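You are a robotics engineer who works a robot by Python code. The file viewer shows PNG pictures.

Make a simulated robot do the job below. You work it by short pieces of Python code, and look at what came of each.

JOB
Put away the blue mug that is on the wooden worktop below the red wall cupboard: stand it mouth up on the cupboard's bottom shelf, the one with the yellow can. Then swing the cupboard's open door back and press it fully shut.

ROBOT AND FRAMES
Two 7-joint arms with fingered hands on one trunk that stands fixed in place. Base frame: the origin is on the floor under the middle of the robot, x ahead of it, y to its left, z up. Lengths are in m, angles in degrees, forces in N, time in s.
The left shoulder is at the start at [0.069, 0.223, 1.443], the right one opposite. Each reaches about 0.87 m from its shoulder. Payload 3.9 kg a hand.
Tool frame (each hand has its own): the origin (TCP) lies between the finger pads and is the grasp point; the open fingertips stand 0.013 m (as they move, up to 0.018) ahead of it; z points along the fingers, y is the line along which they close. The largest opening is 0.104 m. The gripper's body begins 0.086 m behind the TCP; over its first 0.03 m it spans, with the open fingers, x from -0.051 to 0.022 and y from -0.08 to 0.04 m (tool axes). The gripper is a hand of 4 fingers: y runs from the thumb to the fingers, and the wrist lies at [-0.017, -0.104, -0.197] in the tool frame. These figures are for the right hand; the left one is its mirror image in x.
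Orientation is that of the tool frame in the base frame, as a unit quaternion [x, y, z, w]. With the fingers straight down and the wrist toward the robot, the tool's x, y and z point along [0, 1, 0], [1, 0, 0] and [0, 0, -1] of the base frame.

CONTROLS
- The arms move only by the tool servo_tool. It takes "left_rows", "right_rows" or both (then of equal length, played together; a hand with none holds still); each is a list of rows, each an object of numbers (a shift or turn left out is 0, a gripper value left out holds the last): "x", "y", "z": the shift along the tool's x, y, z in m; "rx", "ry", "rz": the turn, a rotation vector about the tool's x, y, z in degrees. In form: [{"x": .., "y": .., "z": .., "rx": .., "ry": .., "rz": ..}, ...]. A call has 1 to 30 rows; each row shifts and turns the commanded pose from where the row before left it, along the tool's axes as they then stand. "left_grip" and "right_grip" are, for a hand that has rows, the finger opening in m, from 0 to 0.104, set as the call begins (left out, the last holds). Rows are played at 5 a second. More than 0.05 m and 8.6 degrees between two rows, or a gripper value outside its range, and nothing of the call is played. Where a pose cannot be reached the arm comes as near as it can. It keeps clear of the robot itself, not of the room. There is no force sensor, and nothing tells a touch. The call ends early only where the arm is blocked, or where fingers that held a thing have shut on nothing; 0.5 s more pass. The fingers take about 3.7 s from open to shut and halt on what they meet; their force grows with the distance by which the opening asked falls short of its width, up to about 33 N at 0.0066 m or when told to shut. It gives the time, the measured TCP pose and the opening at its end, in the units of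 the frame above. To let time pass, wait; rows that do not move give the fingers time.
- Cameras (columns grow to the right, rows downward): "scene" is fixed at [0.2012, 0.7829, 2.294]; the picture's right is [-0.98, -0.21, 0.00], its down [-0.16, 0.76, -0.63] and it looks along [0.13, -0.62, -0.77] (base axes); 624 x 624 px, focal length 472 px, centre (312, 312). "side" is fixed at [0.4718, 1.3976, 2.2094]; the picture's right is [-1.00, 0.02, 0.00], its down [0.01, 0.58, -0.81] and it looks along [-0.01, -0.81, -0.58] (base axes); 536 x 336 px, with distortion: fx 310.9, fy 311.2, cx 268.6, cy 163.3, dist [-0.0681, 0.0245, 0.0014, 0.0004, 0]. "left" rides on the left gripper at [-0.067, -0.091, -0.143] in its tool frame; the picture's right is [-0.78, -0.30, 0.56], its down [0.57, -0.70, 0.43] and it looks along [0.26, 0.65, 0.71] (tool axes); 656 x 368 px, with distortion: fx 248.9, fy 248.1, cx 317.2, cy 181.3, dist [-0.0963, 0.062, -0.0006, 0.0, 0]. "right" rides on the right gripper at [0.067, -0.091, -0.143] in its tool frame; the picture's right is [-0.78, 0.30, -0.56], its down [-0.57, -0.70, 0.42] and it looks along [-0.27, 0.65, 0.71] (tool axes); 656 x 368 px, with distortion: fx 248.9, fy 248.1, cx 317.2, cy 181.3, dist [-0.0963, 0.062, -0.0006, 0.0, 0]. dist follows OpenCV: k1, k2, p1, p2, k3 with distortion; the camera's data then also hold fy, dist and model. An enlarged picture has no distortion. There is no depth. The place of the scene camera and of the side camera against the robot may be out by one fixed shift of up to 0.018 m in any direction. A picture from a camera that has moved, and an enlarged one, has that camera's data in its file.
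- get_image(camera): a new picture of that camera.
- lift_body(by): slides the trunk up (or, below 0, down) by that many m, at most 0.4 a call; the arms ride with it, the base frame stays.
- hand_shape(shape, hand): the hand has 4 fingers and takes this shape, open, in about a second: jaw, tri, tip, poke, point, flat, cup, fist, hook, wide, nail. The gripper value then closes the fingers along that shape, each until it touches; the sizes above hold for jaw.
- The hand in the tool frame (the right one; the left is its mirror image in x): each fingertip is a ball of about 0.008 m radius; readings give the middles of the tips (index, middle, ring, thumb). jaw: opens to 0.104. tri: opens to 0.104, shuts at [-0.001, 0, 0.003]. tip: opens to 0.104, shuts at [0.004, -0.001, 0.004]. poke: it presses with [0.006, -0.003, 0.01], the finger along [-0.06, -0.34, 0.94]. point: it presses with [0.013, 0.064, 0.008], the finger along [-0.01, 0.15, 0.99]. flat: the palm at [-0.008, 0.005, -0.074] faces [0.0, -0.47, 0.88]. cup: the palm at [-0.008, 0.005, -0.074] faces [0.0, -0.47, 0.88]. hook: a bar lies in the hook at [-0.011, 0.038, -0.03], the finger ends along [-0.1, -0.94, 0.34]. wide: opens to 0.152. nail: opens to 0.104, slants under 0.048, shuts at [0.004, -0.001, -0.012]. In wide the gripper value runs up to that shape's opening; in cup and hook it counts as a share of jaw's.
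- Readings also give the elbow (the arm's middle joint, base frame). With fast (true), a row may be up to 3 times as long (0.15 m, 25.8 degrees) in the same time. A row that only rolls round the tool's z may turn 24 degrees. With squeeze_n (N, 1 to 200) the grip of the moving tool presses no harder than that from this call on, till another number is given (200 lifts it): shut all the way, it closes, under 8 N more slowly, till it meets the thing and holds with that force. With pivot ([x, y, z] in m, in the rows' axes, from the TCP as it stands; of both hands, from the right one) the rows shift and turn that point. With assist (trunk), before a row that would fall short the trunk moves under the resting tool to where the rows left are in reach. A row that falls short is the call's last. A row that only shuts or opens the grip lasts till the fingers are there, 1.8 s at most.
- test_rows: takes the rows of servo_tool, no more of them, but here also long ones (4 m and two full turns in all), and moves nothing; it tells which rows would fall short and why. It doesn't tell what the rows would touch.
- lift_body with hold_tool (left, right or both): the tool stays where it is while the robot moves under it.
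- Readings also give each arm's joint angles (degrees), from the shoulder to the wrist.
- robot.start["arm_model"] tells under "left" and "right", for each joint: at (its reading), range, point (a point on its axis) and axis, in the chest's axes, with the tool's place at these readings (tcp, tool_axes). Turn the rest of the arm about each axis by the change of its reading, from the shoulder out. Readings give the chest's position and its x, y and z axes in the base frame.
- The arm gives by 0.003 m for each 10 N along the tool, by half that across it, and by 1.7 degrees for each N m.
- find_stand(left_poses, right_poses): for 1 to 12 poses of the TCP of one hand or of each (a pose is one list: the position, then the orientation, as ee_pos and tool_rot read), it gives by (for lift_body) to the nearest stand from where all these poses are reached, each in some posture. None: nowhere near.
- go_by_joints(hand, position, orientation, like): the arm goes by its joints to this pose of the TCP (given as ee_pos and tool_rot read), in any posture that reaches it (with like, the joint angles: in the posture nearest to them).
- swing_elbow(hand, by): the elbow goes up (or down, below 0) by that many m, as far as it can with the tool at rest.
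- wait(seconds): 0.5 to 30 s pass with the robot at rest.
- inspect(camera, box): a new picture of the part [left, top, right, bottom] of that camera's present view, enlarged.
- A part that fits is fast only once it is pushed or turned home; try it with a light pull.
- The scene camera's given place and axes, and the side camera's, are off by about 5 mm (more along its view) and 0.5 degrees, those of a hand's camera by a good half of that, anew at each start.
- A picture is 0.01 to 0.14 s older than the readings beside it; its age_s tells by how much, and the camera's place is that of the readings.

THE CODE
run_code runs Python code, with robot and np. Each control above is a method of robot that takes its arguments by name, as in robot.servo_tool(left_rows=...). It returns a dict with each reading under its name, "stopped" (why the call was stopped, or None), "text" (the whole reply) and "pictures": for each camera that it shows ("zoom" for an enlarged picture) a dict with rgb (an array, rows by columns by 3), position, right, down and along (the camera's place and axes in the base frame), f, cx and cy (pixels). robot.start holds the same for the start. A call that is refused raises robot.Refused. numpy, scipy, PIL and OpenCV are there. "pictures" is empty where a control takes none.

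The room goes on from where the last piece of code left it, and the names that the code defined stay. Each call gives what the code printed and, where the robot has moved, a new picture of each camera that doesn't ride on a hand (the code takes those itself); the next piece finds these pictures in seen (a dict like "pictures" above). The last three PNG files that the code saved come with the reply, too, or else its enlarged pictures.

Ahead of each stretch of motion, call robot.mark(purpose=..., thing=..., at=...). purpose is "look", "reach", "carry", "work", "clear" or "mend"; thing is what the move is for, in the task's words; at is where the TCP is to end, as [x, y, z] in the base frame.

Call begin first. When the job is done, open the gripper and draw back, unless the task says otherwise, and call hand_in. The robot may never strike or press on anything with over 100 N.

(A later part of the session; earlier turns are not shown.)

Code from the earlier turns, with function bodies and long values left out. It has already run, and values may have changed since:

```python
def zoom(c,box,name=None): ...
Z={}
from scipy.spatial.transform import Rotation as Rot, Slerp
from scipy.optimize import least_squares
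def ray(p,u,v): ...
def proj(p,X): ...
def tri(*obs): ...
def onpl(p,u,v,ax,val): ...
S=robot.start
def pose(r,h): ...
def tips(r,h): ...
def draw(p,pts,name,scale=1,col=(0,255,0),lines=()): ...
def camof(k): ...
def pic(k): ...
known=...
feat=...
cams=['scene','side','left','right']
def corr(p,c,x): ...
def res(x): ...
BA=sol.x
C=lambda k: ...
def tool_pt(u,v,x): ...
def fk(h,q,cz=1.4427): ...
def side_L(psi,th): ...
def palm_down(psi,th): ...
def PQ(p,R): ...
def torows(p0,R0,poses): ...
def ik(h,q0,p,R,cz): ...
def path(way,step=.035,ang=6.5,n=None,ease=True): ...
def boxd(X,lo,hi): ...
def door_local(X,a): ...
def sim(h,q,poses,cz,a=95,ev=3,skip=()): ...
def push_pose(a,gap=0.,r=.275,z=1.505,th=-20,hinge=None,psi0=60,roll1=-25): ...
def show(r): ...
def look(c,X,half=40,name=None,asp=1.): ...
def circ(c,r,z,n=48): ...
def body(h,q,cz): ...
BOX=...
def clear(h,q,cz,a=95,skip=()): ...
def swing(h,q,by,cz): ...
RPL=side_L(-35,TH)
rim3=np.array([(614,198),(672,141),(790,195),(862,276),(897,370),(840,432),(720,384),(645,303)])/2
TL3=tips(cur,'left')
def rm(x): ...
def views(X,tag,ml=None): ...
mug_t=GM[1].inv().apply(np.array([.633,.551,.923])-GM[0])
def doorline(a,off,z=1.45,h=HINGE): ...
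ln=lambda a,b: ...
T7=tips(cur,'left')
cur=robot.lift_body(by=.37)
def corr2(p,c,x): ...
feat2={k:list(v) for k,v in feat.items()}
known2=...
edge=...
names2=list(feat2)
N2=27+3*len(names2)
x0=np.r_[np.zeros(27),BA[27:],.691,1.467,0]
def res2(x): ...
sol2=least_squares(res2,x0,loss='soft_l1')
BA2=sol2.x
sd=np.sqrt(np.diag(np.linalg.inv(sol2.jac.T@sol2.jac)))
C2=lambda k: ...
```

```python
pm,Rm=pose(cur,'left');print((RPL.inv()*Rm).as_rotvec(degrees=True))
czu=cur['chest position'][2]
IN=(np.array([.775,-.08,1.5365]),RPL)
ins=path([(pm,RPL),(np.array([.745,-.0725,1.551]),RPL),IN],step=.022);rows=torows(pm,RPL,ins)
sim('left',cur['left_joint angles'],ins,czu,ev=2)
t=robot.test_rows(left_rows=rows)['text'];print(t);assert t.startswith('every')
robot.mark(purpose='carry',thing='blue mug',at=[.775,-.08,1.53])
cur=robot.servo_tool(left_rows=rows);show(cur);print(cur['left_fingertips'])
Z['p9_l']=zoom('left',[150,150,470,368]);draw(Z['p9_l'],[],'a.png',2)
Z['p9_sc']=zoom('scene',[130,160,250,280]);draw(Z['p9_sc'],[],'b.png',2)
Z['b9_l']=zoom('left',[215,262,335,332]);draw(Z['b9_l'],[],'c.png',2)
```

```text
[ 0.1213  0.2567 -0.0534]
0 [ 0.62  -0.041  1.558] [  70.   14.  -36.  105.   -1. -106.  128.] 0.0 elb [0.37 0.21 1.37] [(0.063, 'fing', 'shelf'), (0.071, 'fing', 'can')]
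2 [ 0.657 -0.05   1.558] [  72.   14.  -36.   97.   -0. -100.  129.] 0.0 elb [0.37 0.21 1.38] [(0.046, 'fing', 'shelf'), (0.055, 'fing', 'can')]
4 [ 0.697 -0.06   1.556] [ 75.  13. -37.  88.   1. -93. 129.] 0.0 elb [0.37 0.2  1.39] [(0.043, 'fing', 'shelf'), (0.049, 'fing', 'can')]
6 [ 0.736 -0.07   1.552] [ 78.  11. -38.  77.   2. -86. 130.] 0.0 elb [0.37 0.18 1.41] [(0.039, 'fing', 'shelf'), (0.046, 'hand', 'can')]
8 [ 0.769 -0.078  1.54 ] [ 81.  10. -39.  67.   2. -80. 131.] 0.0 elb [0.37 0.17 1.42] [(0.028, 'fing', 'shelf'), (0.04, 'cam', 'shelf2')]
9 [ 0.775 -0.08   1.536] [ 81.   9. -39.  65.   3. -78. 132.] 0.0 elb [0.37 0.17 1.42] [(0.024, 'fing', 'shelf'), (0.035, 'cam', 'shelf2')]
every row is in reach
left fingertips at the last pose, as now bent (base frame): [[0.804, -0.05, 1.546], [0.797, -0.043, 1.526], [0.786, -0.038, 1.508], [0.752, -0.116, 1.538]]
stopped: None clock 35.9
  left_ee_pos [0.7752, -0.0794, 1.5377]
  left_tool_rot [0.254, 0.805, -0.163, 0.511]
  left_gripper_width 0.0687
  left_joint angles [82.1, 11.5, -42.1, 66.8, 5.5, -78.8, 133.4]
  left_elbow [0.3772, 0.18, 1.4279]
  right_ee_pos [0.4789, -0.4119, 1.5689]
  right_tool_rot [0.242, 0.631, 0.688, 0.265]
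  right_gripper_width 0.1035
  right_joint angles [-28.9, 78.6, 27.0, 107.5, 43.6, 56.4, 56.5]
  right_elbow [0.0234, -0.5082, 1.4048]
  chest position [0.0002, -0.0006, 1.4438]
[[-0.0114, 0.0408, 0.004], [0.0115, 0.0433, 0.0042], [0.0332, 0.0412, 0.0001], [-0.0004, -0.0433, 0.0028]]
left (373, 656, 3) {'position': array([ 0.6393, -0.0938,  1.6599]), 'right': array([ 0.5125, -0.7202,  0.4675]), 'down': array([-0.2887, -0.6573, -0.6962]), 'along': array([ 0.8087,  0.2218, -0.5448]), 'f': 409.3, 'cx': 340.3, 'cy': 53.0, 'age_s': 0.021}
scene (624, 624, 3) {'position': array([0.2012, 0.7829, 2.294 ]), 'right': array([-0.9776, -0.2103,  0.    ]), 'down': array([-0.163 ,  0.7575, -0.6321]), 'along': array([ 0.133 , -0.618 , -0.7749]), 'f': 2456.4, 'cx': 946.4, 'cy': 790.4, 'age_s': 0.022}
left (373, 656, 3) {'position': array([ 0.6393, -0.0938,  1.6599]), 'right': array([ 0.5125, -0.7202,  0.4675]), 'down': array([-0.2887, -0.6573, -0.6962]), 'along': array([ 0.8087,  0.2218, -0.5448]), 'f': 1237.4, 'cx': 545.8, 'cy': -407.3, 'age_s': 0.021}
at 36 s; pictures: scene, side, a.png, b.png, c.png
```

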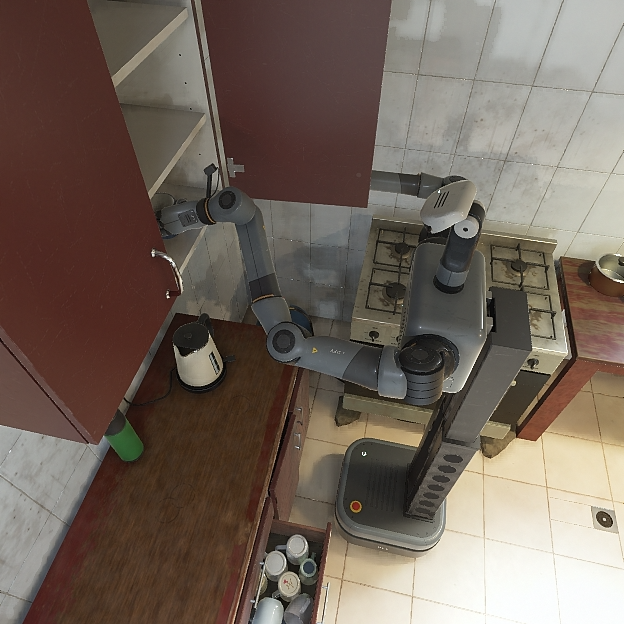

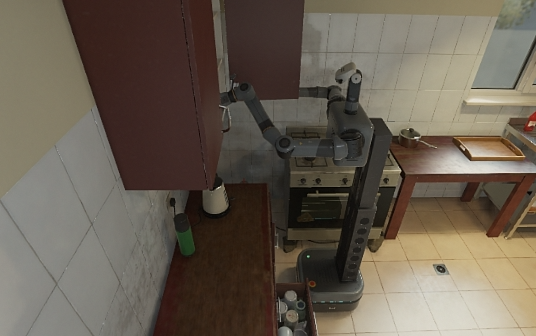

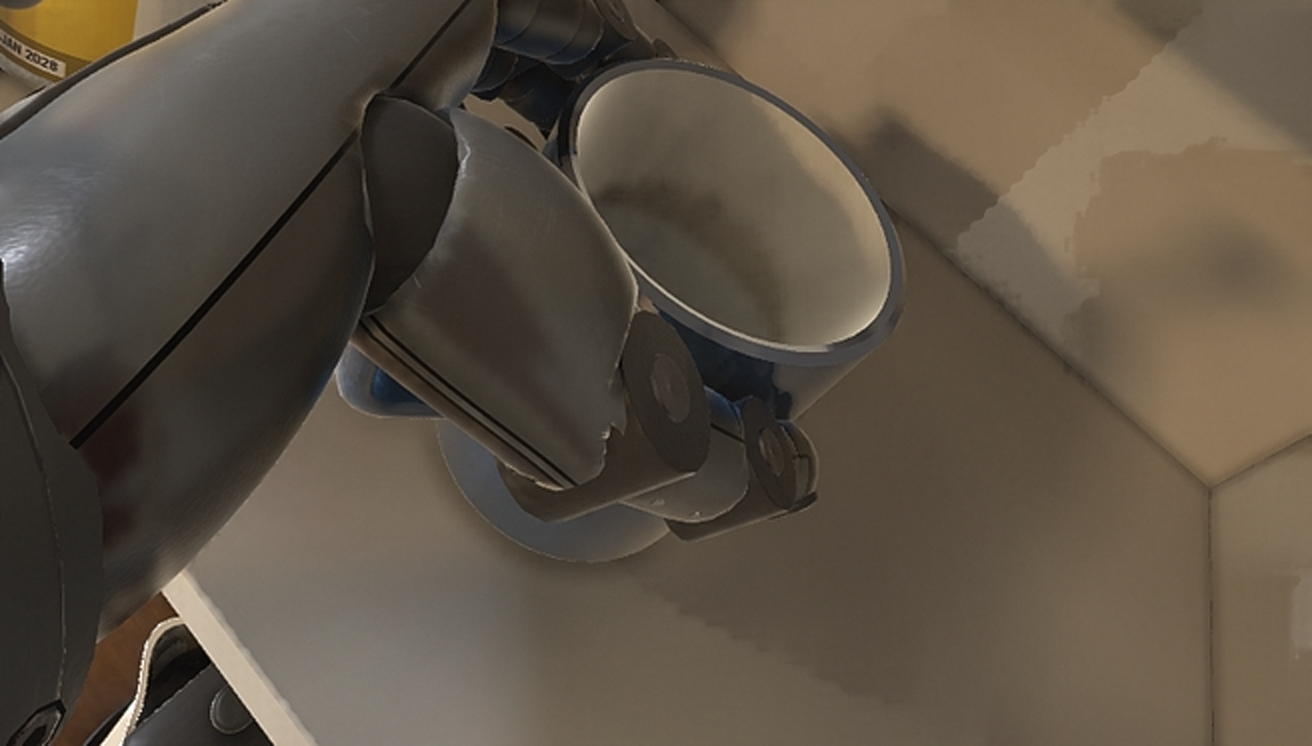

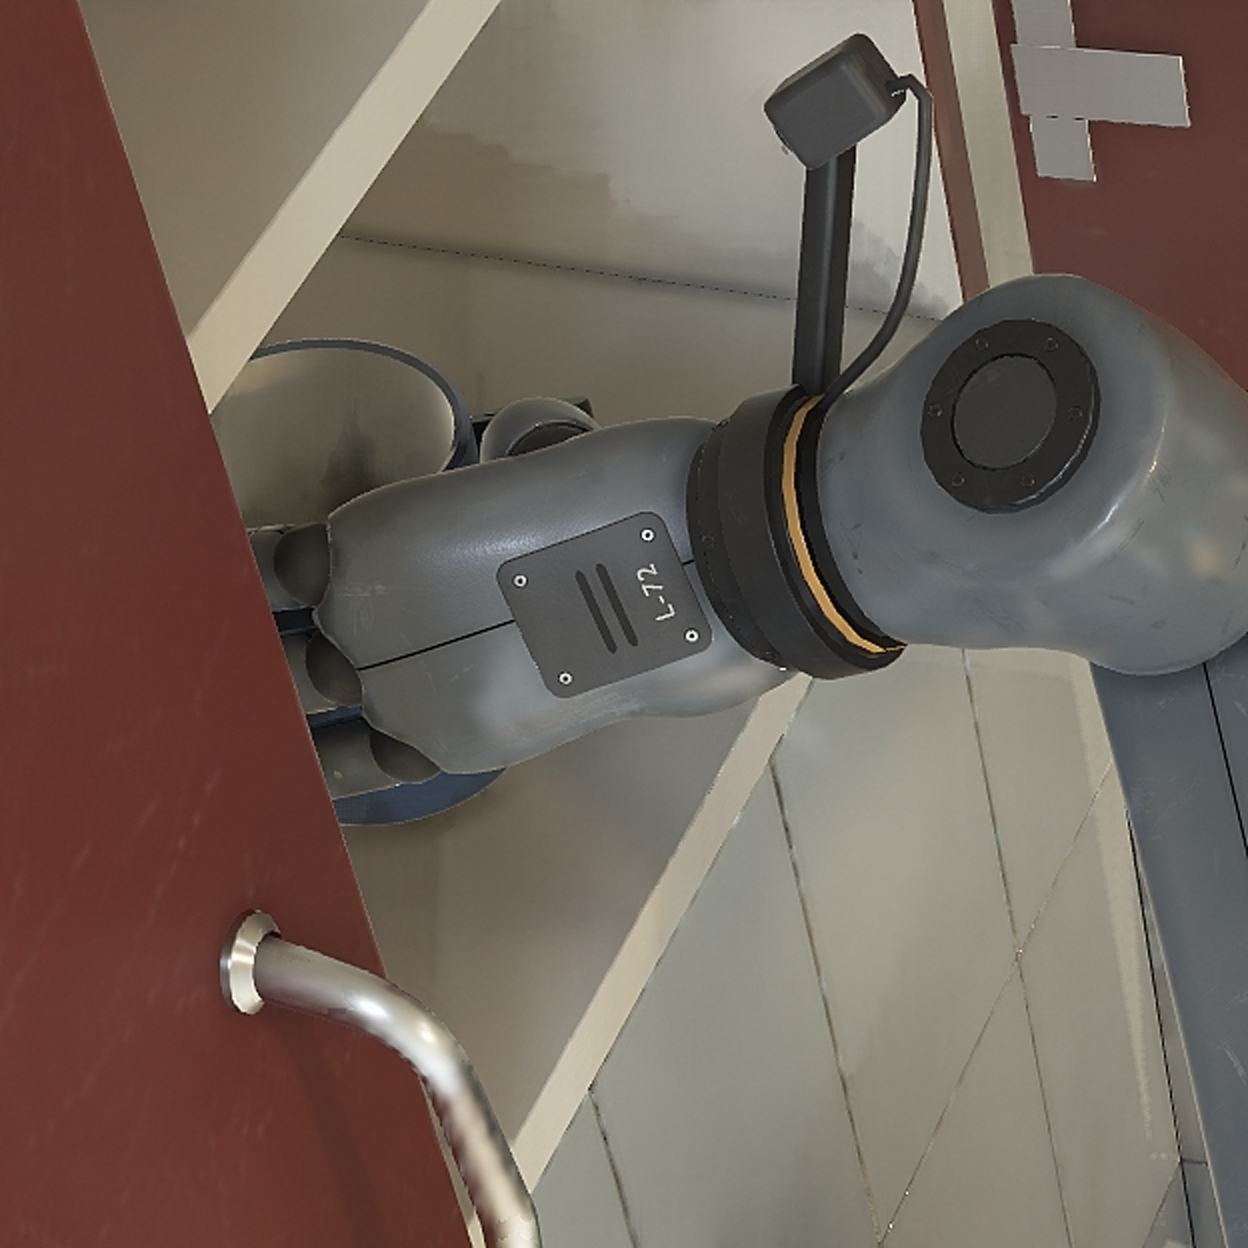

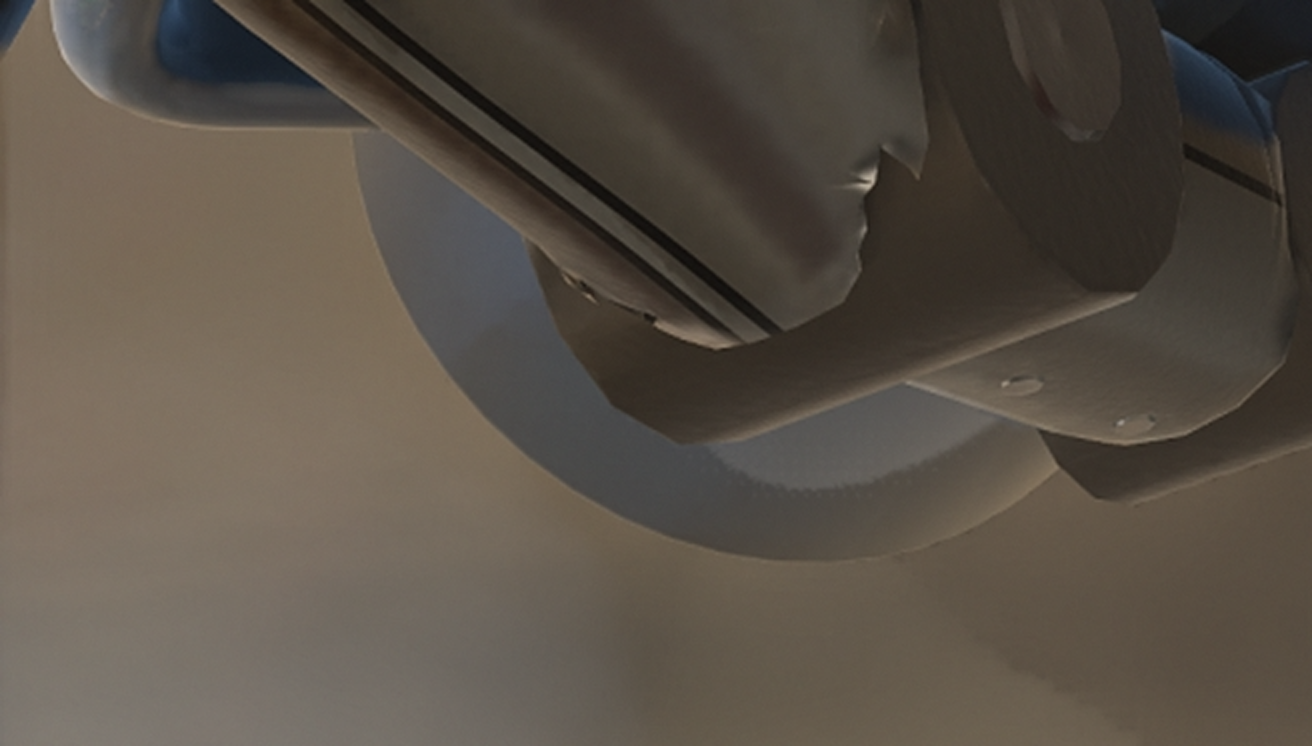

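```python
DN=(IN[0]+[0,0,-.0085],RPL)
robot.mark(purpose='carry',thing='blue mug',at=[.775,-.08,1.529])
cur=robot.servo_tool(left_rows=torows(*IN,[(IN[0]+[0,0,-d],RPL) for d in (.004,.0068,.0085)]));show(cur);print(cur['left_fingertips'])
Z['p10_l']=zoom('left',[150,150,470,368]);draw(Z['p10_l'],[],'a.png',2)
Z['p10_sc']=zoom('scene',[130,160,250,280]);draw(Z['p10_sc'],[],'b.png',2)
Z['b10_l']=zoom('left',[215,262,335,332]);draw(Z['b10_l'],[],'c.png',2)
```

```text
stopped: None clock 37.0
  left_ee_pos [0.7733, -0.0792, 1.5327]
  left_tool_rot [0.254, 0.805, -0.163, 0.511]
  left_gripper_width 0.0688
  left_joint angles [81.1, 11.6, -42.4, 67.6, 4.9, -78.7, 133.7]
  left_elbow [0.3738, 0.1796, 1.4237]
  right_ee_pos [0.4785, -0.4121, 1.569]
  right_tool_rot [0.241, 0.631, 0.688, 0.265]
  right_gripper_width 0.1035
  right_joint angles [-28.9, 78.6, 27.0, 107.5, 43.6, 56.4, 56.5]
  right_elbow [0.0234, -0.5082, 1.4048]
  chest position [-0.0001, -0.0007, 1.4438]
[[-0.0114, 0.0408, 0.004], [0.0115, 0.0433, 0.0042], [0.0332, 0.0412, 0.0001], [-0.0008, -0.0419, 0.0032]]
left (373, 656, 3) {'position': array([ 0.6385, -0.0933,  1.6543]), 'right': array([ 0.5101, -0.7218,  0.4678]), 'down': array([-0.2895, -0.6561, -0.6969]), 'along': array([ 0.8099,  0.22  , -0.5436]), 'f': 409.3, 'cx': 340.3, 'cy': 53.0, 'age_s': 0.023}
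scene (624, 624, 3) {'position': array([0.2012, 0.7829, 2.294 ]), 'right': array([-0.9776, -0.2103,  0.    ]), 'down': array([-0.163 ,  0.7575, -0.6321]), 'along': array([ 0.133 , -0.618 , -0.7749]), 'f': 2456.4, 'cx': 946.4, 'cy': 790.4, 'age_s': 0.024}
left (373, 656, 3) {'position': array([ 0.6385, -0.0933,  1.6543]), 'right': array([ 0.5101, -0.7218,  0.4678]), 'down': array([-0.2895, -0.6561, -0.6969]), 'along': array([ 0.8099,  0.22  , -0.5436]), 'f': 1237.4, 'cx': 545.8, 'cy': -407.3, 'age_s': 0.023}
at 37 s; pictures: scene, side, a.png, b.png, c.png
```

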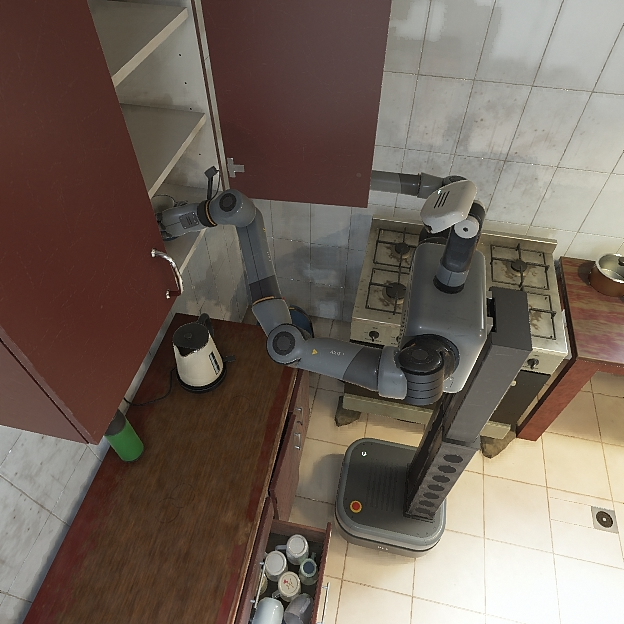

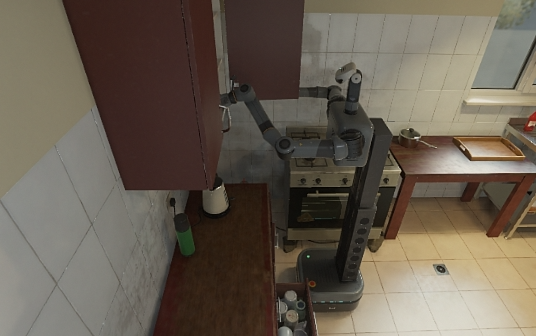

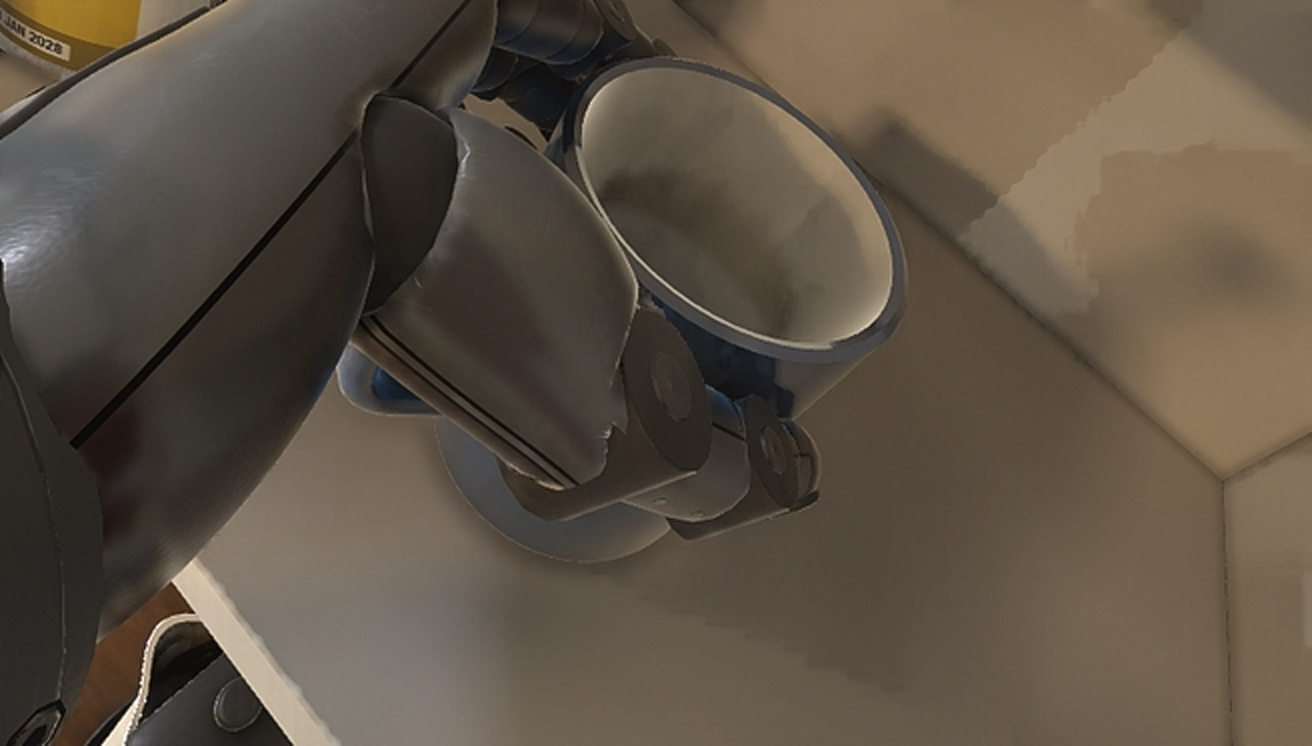

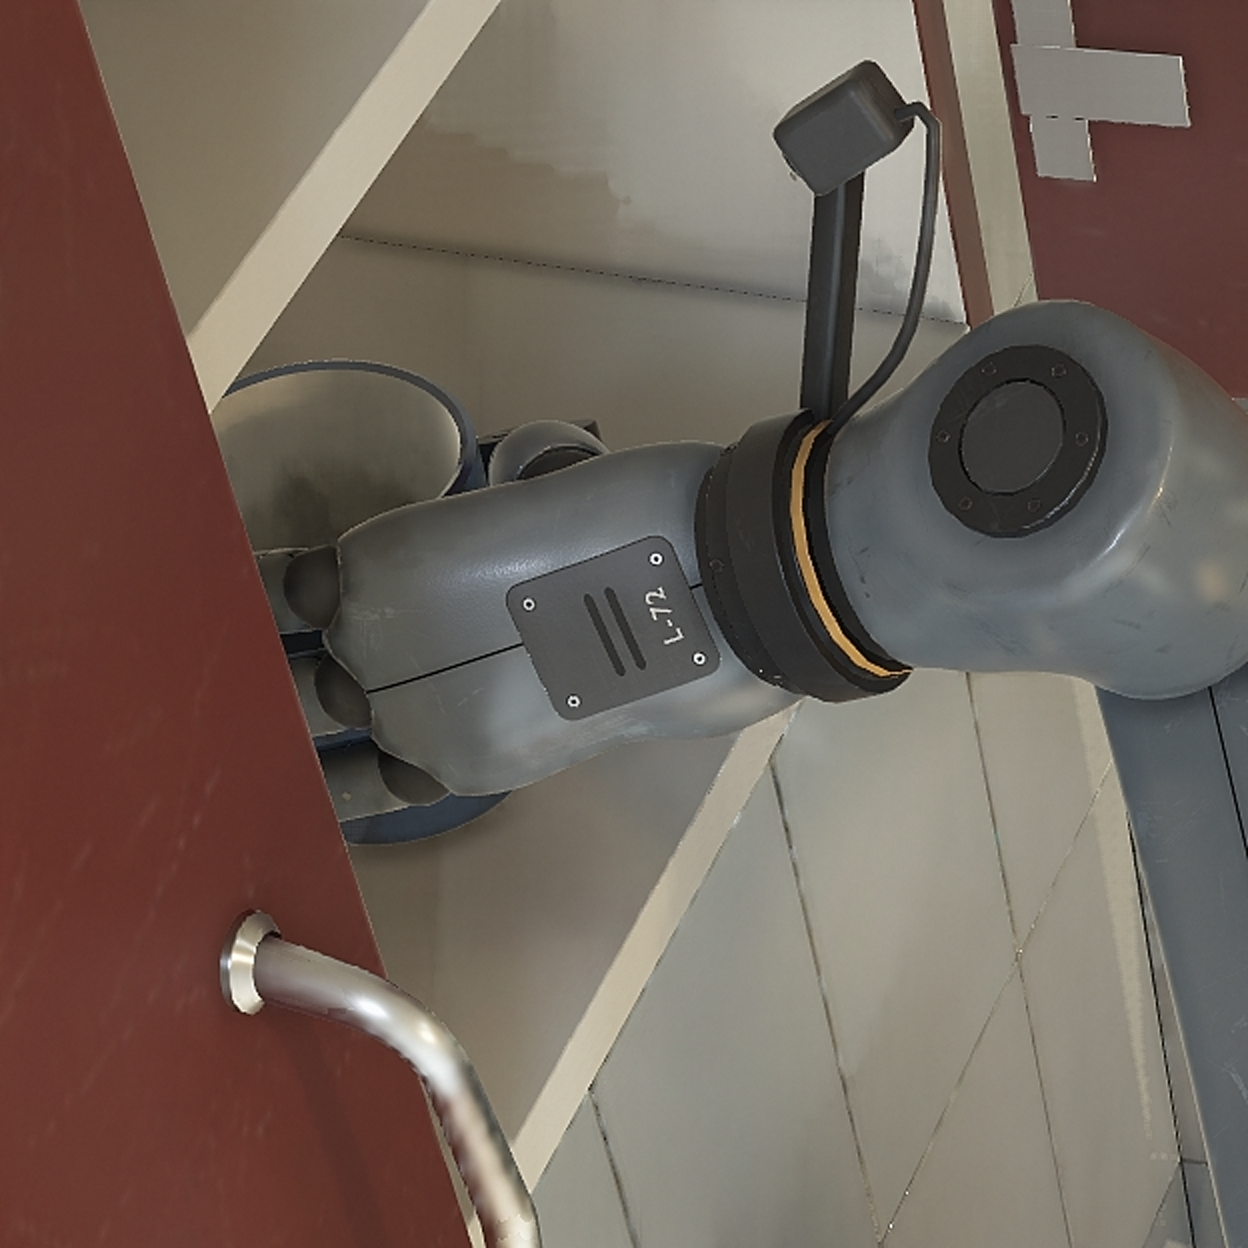

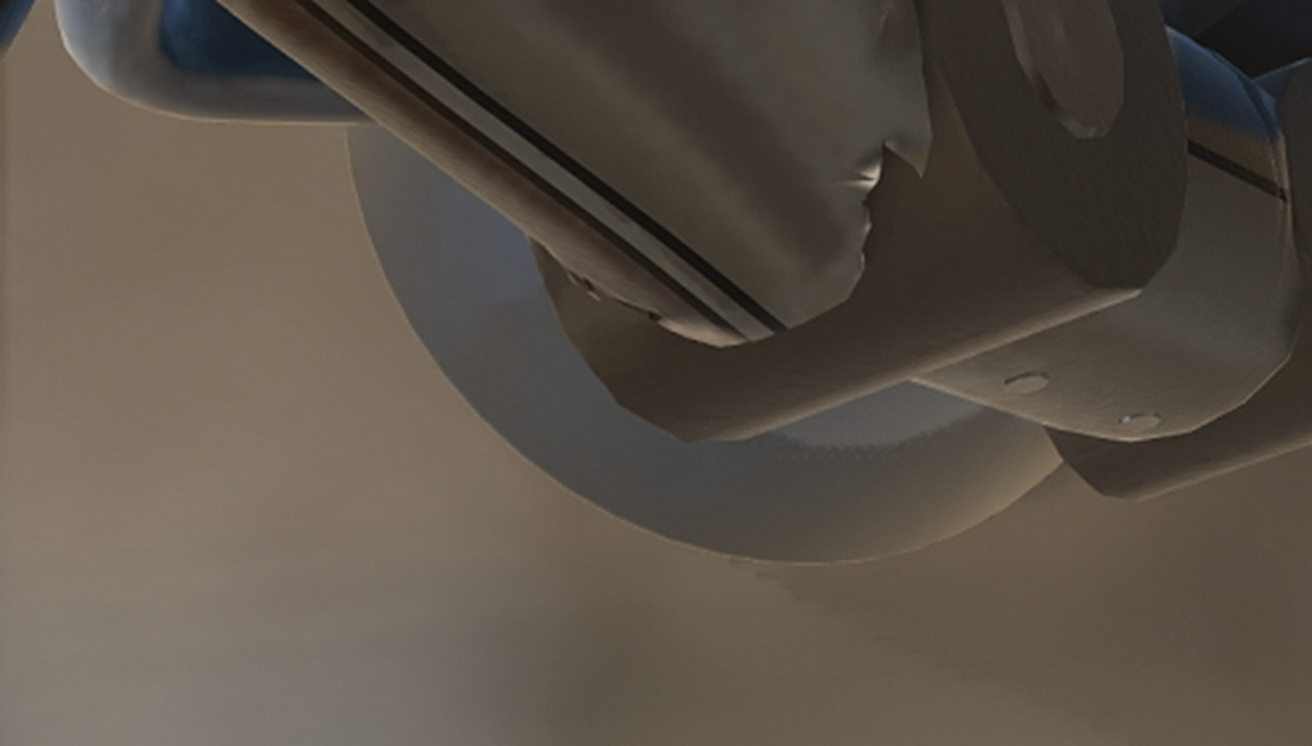

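```python
HINGE=np.array([.669,-.298])
BOX.update({'cdoor':([.668,.102,1.45],[1,.5,2.2]),'chandle':([.615,.133,1.485],[.671,.159,1.64]),'shelf':([.688,-.3,1.45],[1,.5,1.469]),'can':([.716,.058,1.46],[.792,.135,1.58]),'light':([.70,-.27,1.425],[.77,.47,1.45])})
back=np.array([-np.cos(np.radians(30)),np.sin(np.radians(30)),0])
PARK=(np.array([.555,.26,1.43]),side_L(-32,12))
out=path([DN,(DN[0]+back*.06+[0,0,.016],RPL),(np.array([.61,-.02,1.535]),side_L(-35,22)),(np.array([.55,.09,1.47]),side_L(-34,16)),PARK],step=.03)
q=sim('left',cur['left_joint angles'],out,czu,ev=1)
mugc=pose(cur,'left')[0]+pose(cur,'left')[1].apply(mug_t);print('mug',mugc)
op=np.array(S['left_fingertips'])
print([round(float(np.linalg.norm((p+R.apply(op))[:,:2]-mugc[:2],axis=1).min()-.038-.008),3) for p,R in path([DN,out[3]],n=10,ease=False)])
print(robot.test_rows(left_rows=torows(*DN,out))['text'])
print([clear('left',q,czu,a) for a in (30,20,10,0)])
```

```text
0 [ 0.767 -0.074  1.532] [ 80.  12. -42.  70.   5. -80. 134.] 0.0 elb [0.38 0.18 1.42] [(0.017, 'fing', 'shelf'), (0.036, 'hand', 'can')]
1 [ 0.75  -0.063  1.539] [ 78.  14. -41.  76.   5. -84. 132.] 0.0 elb [0.38 0.2  1.41] [(0.024, 'fing', 'shelf'), (0.029, 'hand', 'can')]
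2 [ 0.725 -0.051  1.544] [ 76.  16. -40.  84.   4. -88. 132.] 0.0 elb [0.38 0.21 1.4 ] [(0.029, 'fing', 'shelf'), (0.03, 'fing', 'can')]
3 [ 0.697 -0.042  1.543] [ 73.  18. -39.  92.   3. -93. 131.] 0.0 elb [0.37 0.22 1.39] [(0.028, 'fing', 'can'), (0.029, 'fing', 'shelf')]
4 [ 0.666 -0.036  1.542] [ 70.  19. -39. 100.   2. -97. 132.] 0.0 elb [0.37 0.23 1.38] [(0.027, 'fing', 'shelf'), (0.033, 'fing', 'can')]
5 [ 0.636 -0.03   1.539] [  67.   19.  -39.  107.    0. -101.  132.] 0.0 elb [0.36 0.24 1.36] [(0.034, 'fing', 'shelf'), (0.046, 'fing', 'can')]
6 [ 0.612 -0.021  1.536] [  65.   20.  -39.  113.   -1. -104.  133.] 0.0 elb [0.36 0.25 1.35] [(0.049, 'fing', 'shelf'), (0.06, 'fing', 'can')]
7 [ 0.595 -0.008  1.529] [  61.   22.  -39.  118.   -3. -105.  133.] 0.0 elb [0.35 0.26 1.34] [(0.059, 'fing', 'cdoor'), (0.061, 'fing', 'shelf')]
8 [0.578 0.013 1.515] [  56.   25.  -39.  124.   -5. -105.  134.] 0.0 elb [0.34 0.28 1.32] [(0.052, 'fing', 'chandle'), (0.054, 'fing', 'cdoor')]
9 [0.564 0.037 1.499] [  50.   28.  -39.  130.   -7. -104.  134.] 0.0 elb [0.32 0.3  1.3 ] [(0.038, 'fing', 'chandle'), (0.056, 'fing', 'cdoor')]
10 [0.554 0.063 1.482] [  44.   32.  -38.  135.   -9. -101.  134.] 0.0 elb [0.3  0.33 1.28] [(0.02, 'fing', 'chandle'), (0.064, 'fing', 'cdoor')]
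11 [0.55  0.089 1.47 ] [ 37.  35. -35. 139. -10. -97. 135.] 0.0 elb [0.27 0.35 1.27] [(0.016, 'fing', 'chandle'), (0.069, 'fing', 'cdoor')]
12 [0.55  0.115 1.461] [ 31.  38. -32. 141. -10. -92. 134.] 0.0 elb [0.25 0.37 1.26] [(0.019, 'fing', 'chandle'), (0.069, 'fing', 'cdoor')]
13 [0.55  0.141 1.453] [ 25.  37. -27. 142. -11. -87. 131.] 0.0 elb [0.22 0.38 1.24] [(0.034, 'fing', 'chandle'), (0.069, 'fing', 'cdoor')]
14 [0.551 0.169 1.446] [ 17.  25. -20. 142. -15. -82. 118.] 0.2 elb [0.19 0.33 1.2 ] [(0.058, 'fing', 'chandle'), (0.069, 'fing', 'cdoor')]
15 [0.551 0.198 1.439] [ 13.  11. -13. 142. -16. -77. 103.] 0.3 elb [0.17 0.27 1.17] [(0.069, 'fing', 'cdoor'), (0.085, 'fing', 'chandle')]
16 [0.553 0.227 1.434] [ 12.  -1.  -5. 142. -14. -74.  90.] 0.3 elb [0.16 0.21 1.16] [(0.068, 'fing', 'cdoor'), (0.088, 'fing', 'shelf')]
17 [0.554 0.249 1.431] [ 12.  -4.  -0. 142. -11. -73.  84.] 0.2 elb [0.16 0.2  1.16] [(0.067, 'fing', 'cdoor'), (0.087, 'fing', 'shelf')]
18 [0.555 0.26  1.43 ] [ 12.  -4.   2. 142.  -9. -73.  83.] 0.0 elb [0.16 0.2  1.16] [(0.067, 'fing', 'cdoor'), (0.086, 'fing', 'shelf')]
mug [ 0.7709 -0.078   1.5616]
[0.013, 0.012, 0.012, 0.013, 0.016, 0.019, 0.024, 0.029, 0.035, 0.041]
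every row is in reach
left fingertips at the last pose, as now bent (base frame): [[0.58, 0.292, 1.442], [0.578, 0.296, 1.42], [0.569, 0.299, 1.399], [0.533, 0.222, 1.432]]
[[(0.067, 'fing', 'cdoor'), (0.086, 'fing', 'shelf')], [(0.067, 'fing', 'cdoor'), (0.086, 'fing', 'shelf')], [(0.067, 'fing', 'cdoor'), (0.086, 'fing', 'shelf')], [(0.067, 'fing', 'cdoor'), (0.086, 'fing', 'shelf')]]
at 37 s; pictures: scene, side
```

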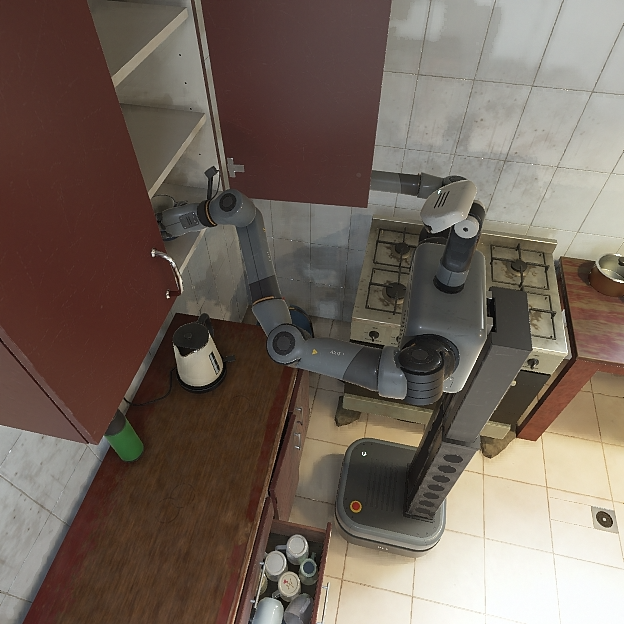

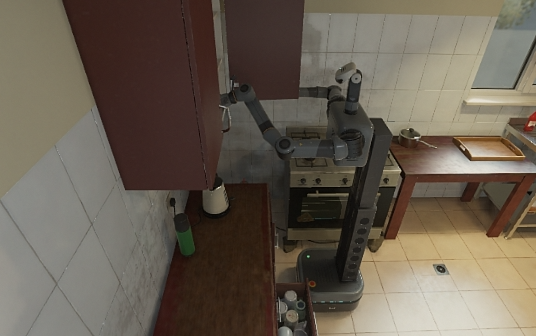

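```python
_body=body
def body(h,q,cz):
    b=_body(h,q,cz);p,R,_=fk(h,q,cz);sg=1 if h=='right' else -1
    b['pip']=(p+R.apply(np.array([[-.011,.064,-.04],[-.011,.066,-.02],[-.011,.05,-.065]])*[sg,1,1]),.012);return b
back=np.array([-np.cos(np.radians(23)),np.sin(np.radians(23)),0])
PARK=(np.array([.585,.27,1.29]),side_L(-30,8))
out=path([DN,(DN[0]+back*.055+[0,0,.016],RPL),(np.array([.615,-.035,1.53]),side_L(-35,22)),(np.array([.575,.06,1.385]),side_L(-33,14)),PARK],step=.032)
q=sim('left',cur['left_joint angles'],out,czu,ev=1)
inner=np.vstack([op,[[-.012,.052,-.012],[-.012,.0435,-.0356],[0,-.054,-.017],[0,-.043,-.049]]])
print([round(float(np.linalg.norm((p+R.apply(inner))[:,:2]-mugc[:2],axis=1).min()-.038-.008),3) for p,R in path([DN,out[0],out[1],out[2],out[3]],n=10,ease=False)])
print(robot.test_rows(left_rows=torows(*DN,out))['text'])
print([clear('left',q,czu,a) for a in (30,20,10,0)])
```

```text
0 [ 0.766 -0.075  1.532] [ 80.  12. -42.  70.   5. -80. 134.] 0.0 elb [0.38 0.18 1.42] [(0.018, 'fing', 'shelf'), (0.038, 'hand', 'can')]
1 [ 0.747 -0.067  1.54 ] [ 79.  14. -41.  76.   4. -84. 133.] 0.0 elb [0.38 0.19 1.41] [(0.025, 'fing', 'shelf'), (0.034, 'hand', 'can')]
2 [ 0.719 -0.057  1.544] [ 76.  16. -40.  85.   4. -89. 132.] 0.0 elb [0.38 0.21 1.4 ] [(0.027, 'pip', 'can'), (0.029, 'fing', 'shelf')]
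3 [ 0.686 -0.051  1.542] [ 73.  17. -40.  93.   2. -94. 132.] 0.0 elb [0.37 0.22 1.39] [(0.028, 'fing', 'shelf'), (0.03, 'pip', 'can')]
4 [ 0.652 -0.045  1.539] [ 69.  18. -40. 102.   1. -99. 133.] 0.0 elb [0.37 0.23 1.37] [(0.026, 'fing', 'shelf'), (0.046, 'pip', 'can')]
5 [ 0.624 -0.039  1.533] [  67.   18.  -40.  108.   -1. -103.  134.] 0.0 elb [0.36 0.23 1.36] [(0.038, 'fing', 'shelf'), (0.06, 'fing', 'light')]
6 [ 0.61  -0.031  1.526] [  64.   20.  -41.  113.   -3. -103.  134.] 0.0 elb [0.36 0.24 1.35] [(0.046, 'fing', 'shelf'), (0.064, 'pip', 'cdoor')]
7 [ 0.599 -0.019  1.507] [  59.   21.  -42.  117.   -6. -103.  136.] 0.0 elb [0.35 0.26 1.33] [(0.052, 'fing', 'shelf'), (0.061, 'pip', 'cdoor')]
8 [ 0.59  -0.004  1.48 ] [  53.   24.  -44.  121.  -10. -101.  138.] 0.0 elb [0.33 0.28 1.3 ] [(0.052, 'fing', 'shelf'), (0.053, 'pip', 'chandle')]
9 [0.583 0.013 1.449] [ 47.  28. -46. 125. -14. -97. 141.] 0.0 elb [0.31 0.31 1.28] [(0.051, 'fing', 'cdoor'), (0.051, 'pip', 'chandle')]
10 [0.578 0.032 1.419] [ 41.  32. -48. 128. -18. -93. 144.] 0.0 elb [0.28 0.33 1.27] [(0.049, 'fing', 'cdoor'), (0.06, 'fing', 'chandle')]
11 [0.575 0.051 1.393] [ 35.  36. -48. 129. -21. -88. 147.] 0.0 elb [0.26 0.35 1.25] [(0.06, 'fing', 'cdoor'), (0.071, 'fing', 'chandle')]
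12 [0.575 0.072 1.376] [ 30.  39. -48. 130. -24. -84. 150.] 0.0 elb [0.24 0.37 1.25] [(0.073, 'fing', 'cdoor'), (0.084, 'fing', 'chandle')]
13 [0.575 0.094 1.36 ] [ 25.  43. -46. 131. -26. -79. 153.] 0.0 elb [0.21 0.39 1.25] [(0.085, 'fing', 'cdoor'), (0.092, 'fing', 'light')]
14 [0.575 0.118 1.344] [ 20.  47. -44. 131. -28. -74. 157.] 0.0 elb [0.19 0.41 1.25] [(0.098, 'fing', 'cdoor'), (0.101, 'fing', 'light')]
15 [0.576 0.145 1.33 ] [ 15.  51. -41. 131. -29. -69. 160.] 0.0 elb [0.16 0.43 1.26] [(0.11, 'fing', 'cdoor'), (0.11, 'fing', 'light')]
16 [0.577 0.173 1.317] [ 10.  54. -38. 130. -31. -64. 164.] 0.0 elb [0.14 0.44 1.27] [(0.118, 'fing', 'light'), (0.121, 'fing', 'cdoor')]
17 [0.579 0.203 1.306] [  5.  58. -34. 128. -32. -58. 168.] 0.0 elb [0.12 0.46 1.27] [(0.126, 'fing', 'light'), (0.13, 'fing', 'cdoor')]
18 [0.581 0.235 1.297] [ -1.  58. -28. 126. -34. -51. 170.] 0.0 elb [0.09 0.46 1.27] [(0.132, 'fing', 'light'), (0.138, 'fing', 'cdoor')]
19 [0.584 0.258 1.292] [ -5.  56. -23. 124. -35. -46. 170.] 0.0 elb [0.08 0.46 1.27] [(0.135, 'fing', 'light'), (0.142, 'fing', 'cdoor')]
20 [0.585 0.27  1.29 ] [ -6.  55. -21. 123. -35. -44. 170.] 0.0 elb [0.07 0.46 1.27] [(0.136, 'fing', 'light'), (0.144, 'fing', 'cdoor')]
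[0.006, 0.007, 0.01, 0.013, 0.015, 0.019, 0.023, 0.027, 0.033, 0.039]
every row is in reach
left fingertips at the last pose, as now bent (base frame): [[0.609, 0.303, 1.301], [0.607, 0.306, 1.279], [0.6, 0.308, 1.258], [0.564, 0.231, 1.292]]
[[(0.136, 'fing', 'light'), (0.144, 'fing', 'cdoor')], [(0.136, 'fing', 'light'), (0.144, 'fing', 'cdoor')], [(0.136, 'fing', 'light'), (0.144, 'fing', 'cdoor')], [(0.136, 'fing', 'light'), (0.144, 'fing', 'cdoor')]]
at 37 s; pictures: scene, side
```

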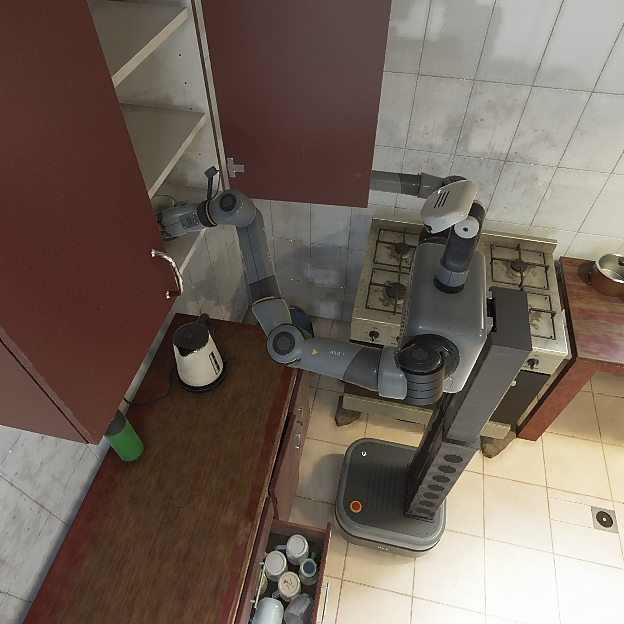

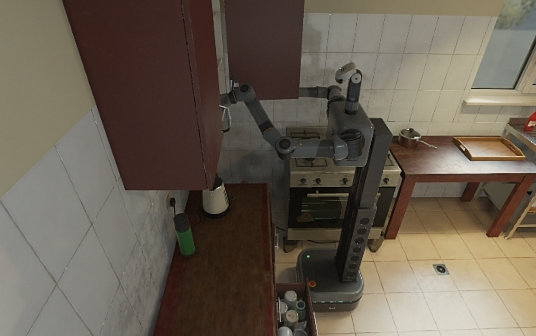

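```python
PARK=(np.array([.585,.27,1.29]),side_L(-25,18))
out=path([DN,(DN[0]+back*.055+[0,0,.016],RPL),(np.array([.615,-.035,1.53]),side_L(-35,24)),(np.array([.575,.06,1.385]),side_L(-31,20)),PARK],step=.032)
out=[(DN[0]+(out[0][0]-DN[0])*.4,RPL)]+out
qq=np.array(cur['left_joint angles']);mn=[]
for p,R in out:
    qq,e=ik('left',qq,p,R,czu);mn.append(clear('left',qq,czu)[0][0])
print(mn,qq);assert min(mn)>.012 and min(mn[7:])>.035
rows=torows(*DN,out);t=robot.test_rows(left_rows=rows)['text'];assert t.startswith('every'),t
robot.mark(purpose='clear',thing='blue mug',at=[float(v) for v in PARK[0]])
cur=robot.servo_tool(left_rows=[{'x':0}],left_grip=.104);print(cur['stopped'],cur['left_gripper_width'],cur['left_ee_pos'])
assert cur['left_gripper_width']>.095 and cur['stopped'] is None
cur=robot.servo_tool(left_rows=rows[:8]);print(cur['stopped'],cur['left_ee_pos'])
p=robot.get_image(camera='left')['pictures']['left'];Z['f11_l']=p
if cur['stopped'] is None:
    cur=robot.servo_tool(left_rows=rows[8:])
show(cur)
draw(p,[[.7542,.0965,1.5775]],'a.png',2,lines=[circ(mugc,.038,mugc[2])])
Z['p11_sc']=zoom('scene',[130,160,250,280],'b.png')
p=robot.get_image(camera='left')['pictures']['left'];Z['f12_l']=p;draw(p,[],'c.png',2)
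```

```text
[0.015, 0.018, 0.025, 0.027, 0.028, 0.026, 0.039, 0.048, 0.054, 0.052, 0.05, 0.049, 0.061, 0.073, 0.086, 0.099, 0.111, 0.12, 0.128, 0.133, 0.137, 0.138] [  0.351   60.856  -25.5126 128.7279 -20.6592 -60.073  159.442 ]
None 0.0965 [0.7725, -0.0784, 1.5314]
None [0.6062, -0.0301, 1.5286]
stopped: None clock 45.5
  left_ee_pos [0.582, 0.2704, 1.2924]
  left_tool_rot [0.175, 0.79, -0.125, 0.574]
  left_gripper_width 0.0964
  left_joint angles [-3.1, 48.8, -20.1, 128.8, -22.2, -58.6, 147.6]
  left_elbow [0.0827, 0.4319, 1.2395]
  right_ee_pos [0.4773, -0.4121, 1.5701]
  right_tool_rot [0.241, 0.631, 0.688, 0.265]
  right_gripper_width 0.1035
  right_joint angles [-28.9, 78.6, 27.1, 107.5, 43.6, 56.3, 56.6]
  right_elbow [0.0237, -0.5077, 1.4059]
  chest position [0.0006, 0.0005, 1.4425]
scene (624, 624, 3) {'position': array([0.2012, 0.7829, 2.294 ]), 'right': array([-0.9776, -0.2103,  0.    ]), 'down': array([-0.163 ,  0.7575, -0.6321]), 'along': array([ 0.133 , -0.618 , -0.7749]), 'f': 2456.4, 'cx': 946.4, 'cy': 790.4, 'age_s': 0.039}
at 47 s; pictures: scene, side, a.png, b.png, c.png
```

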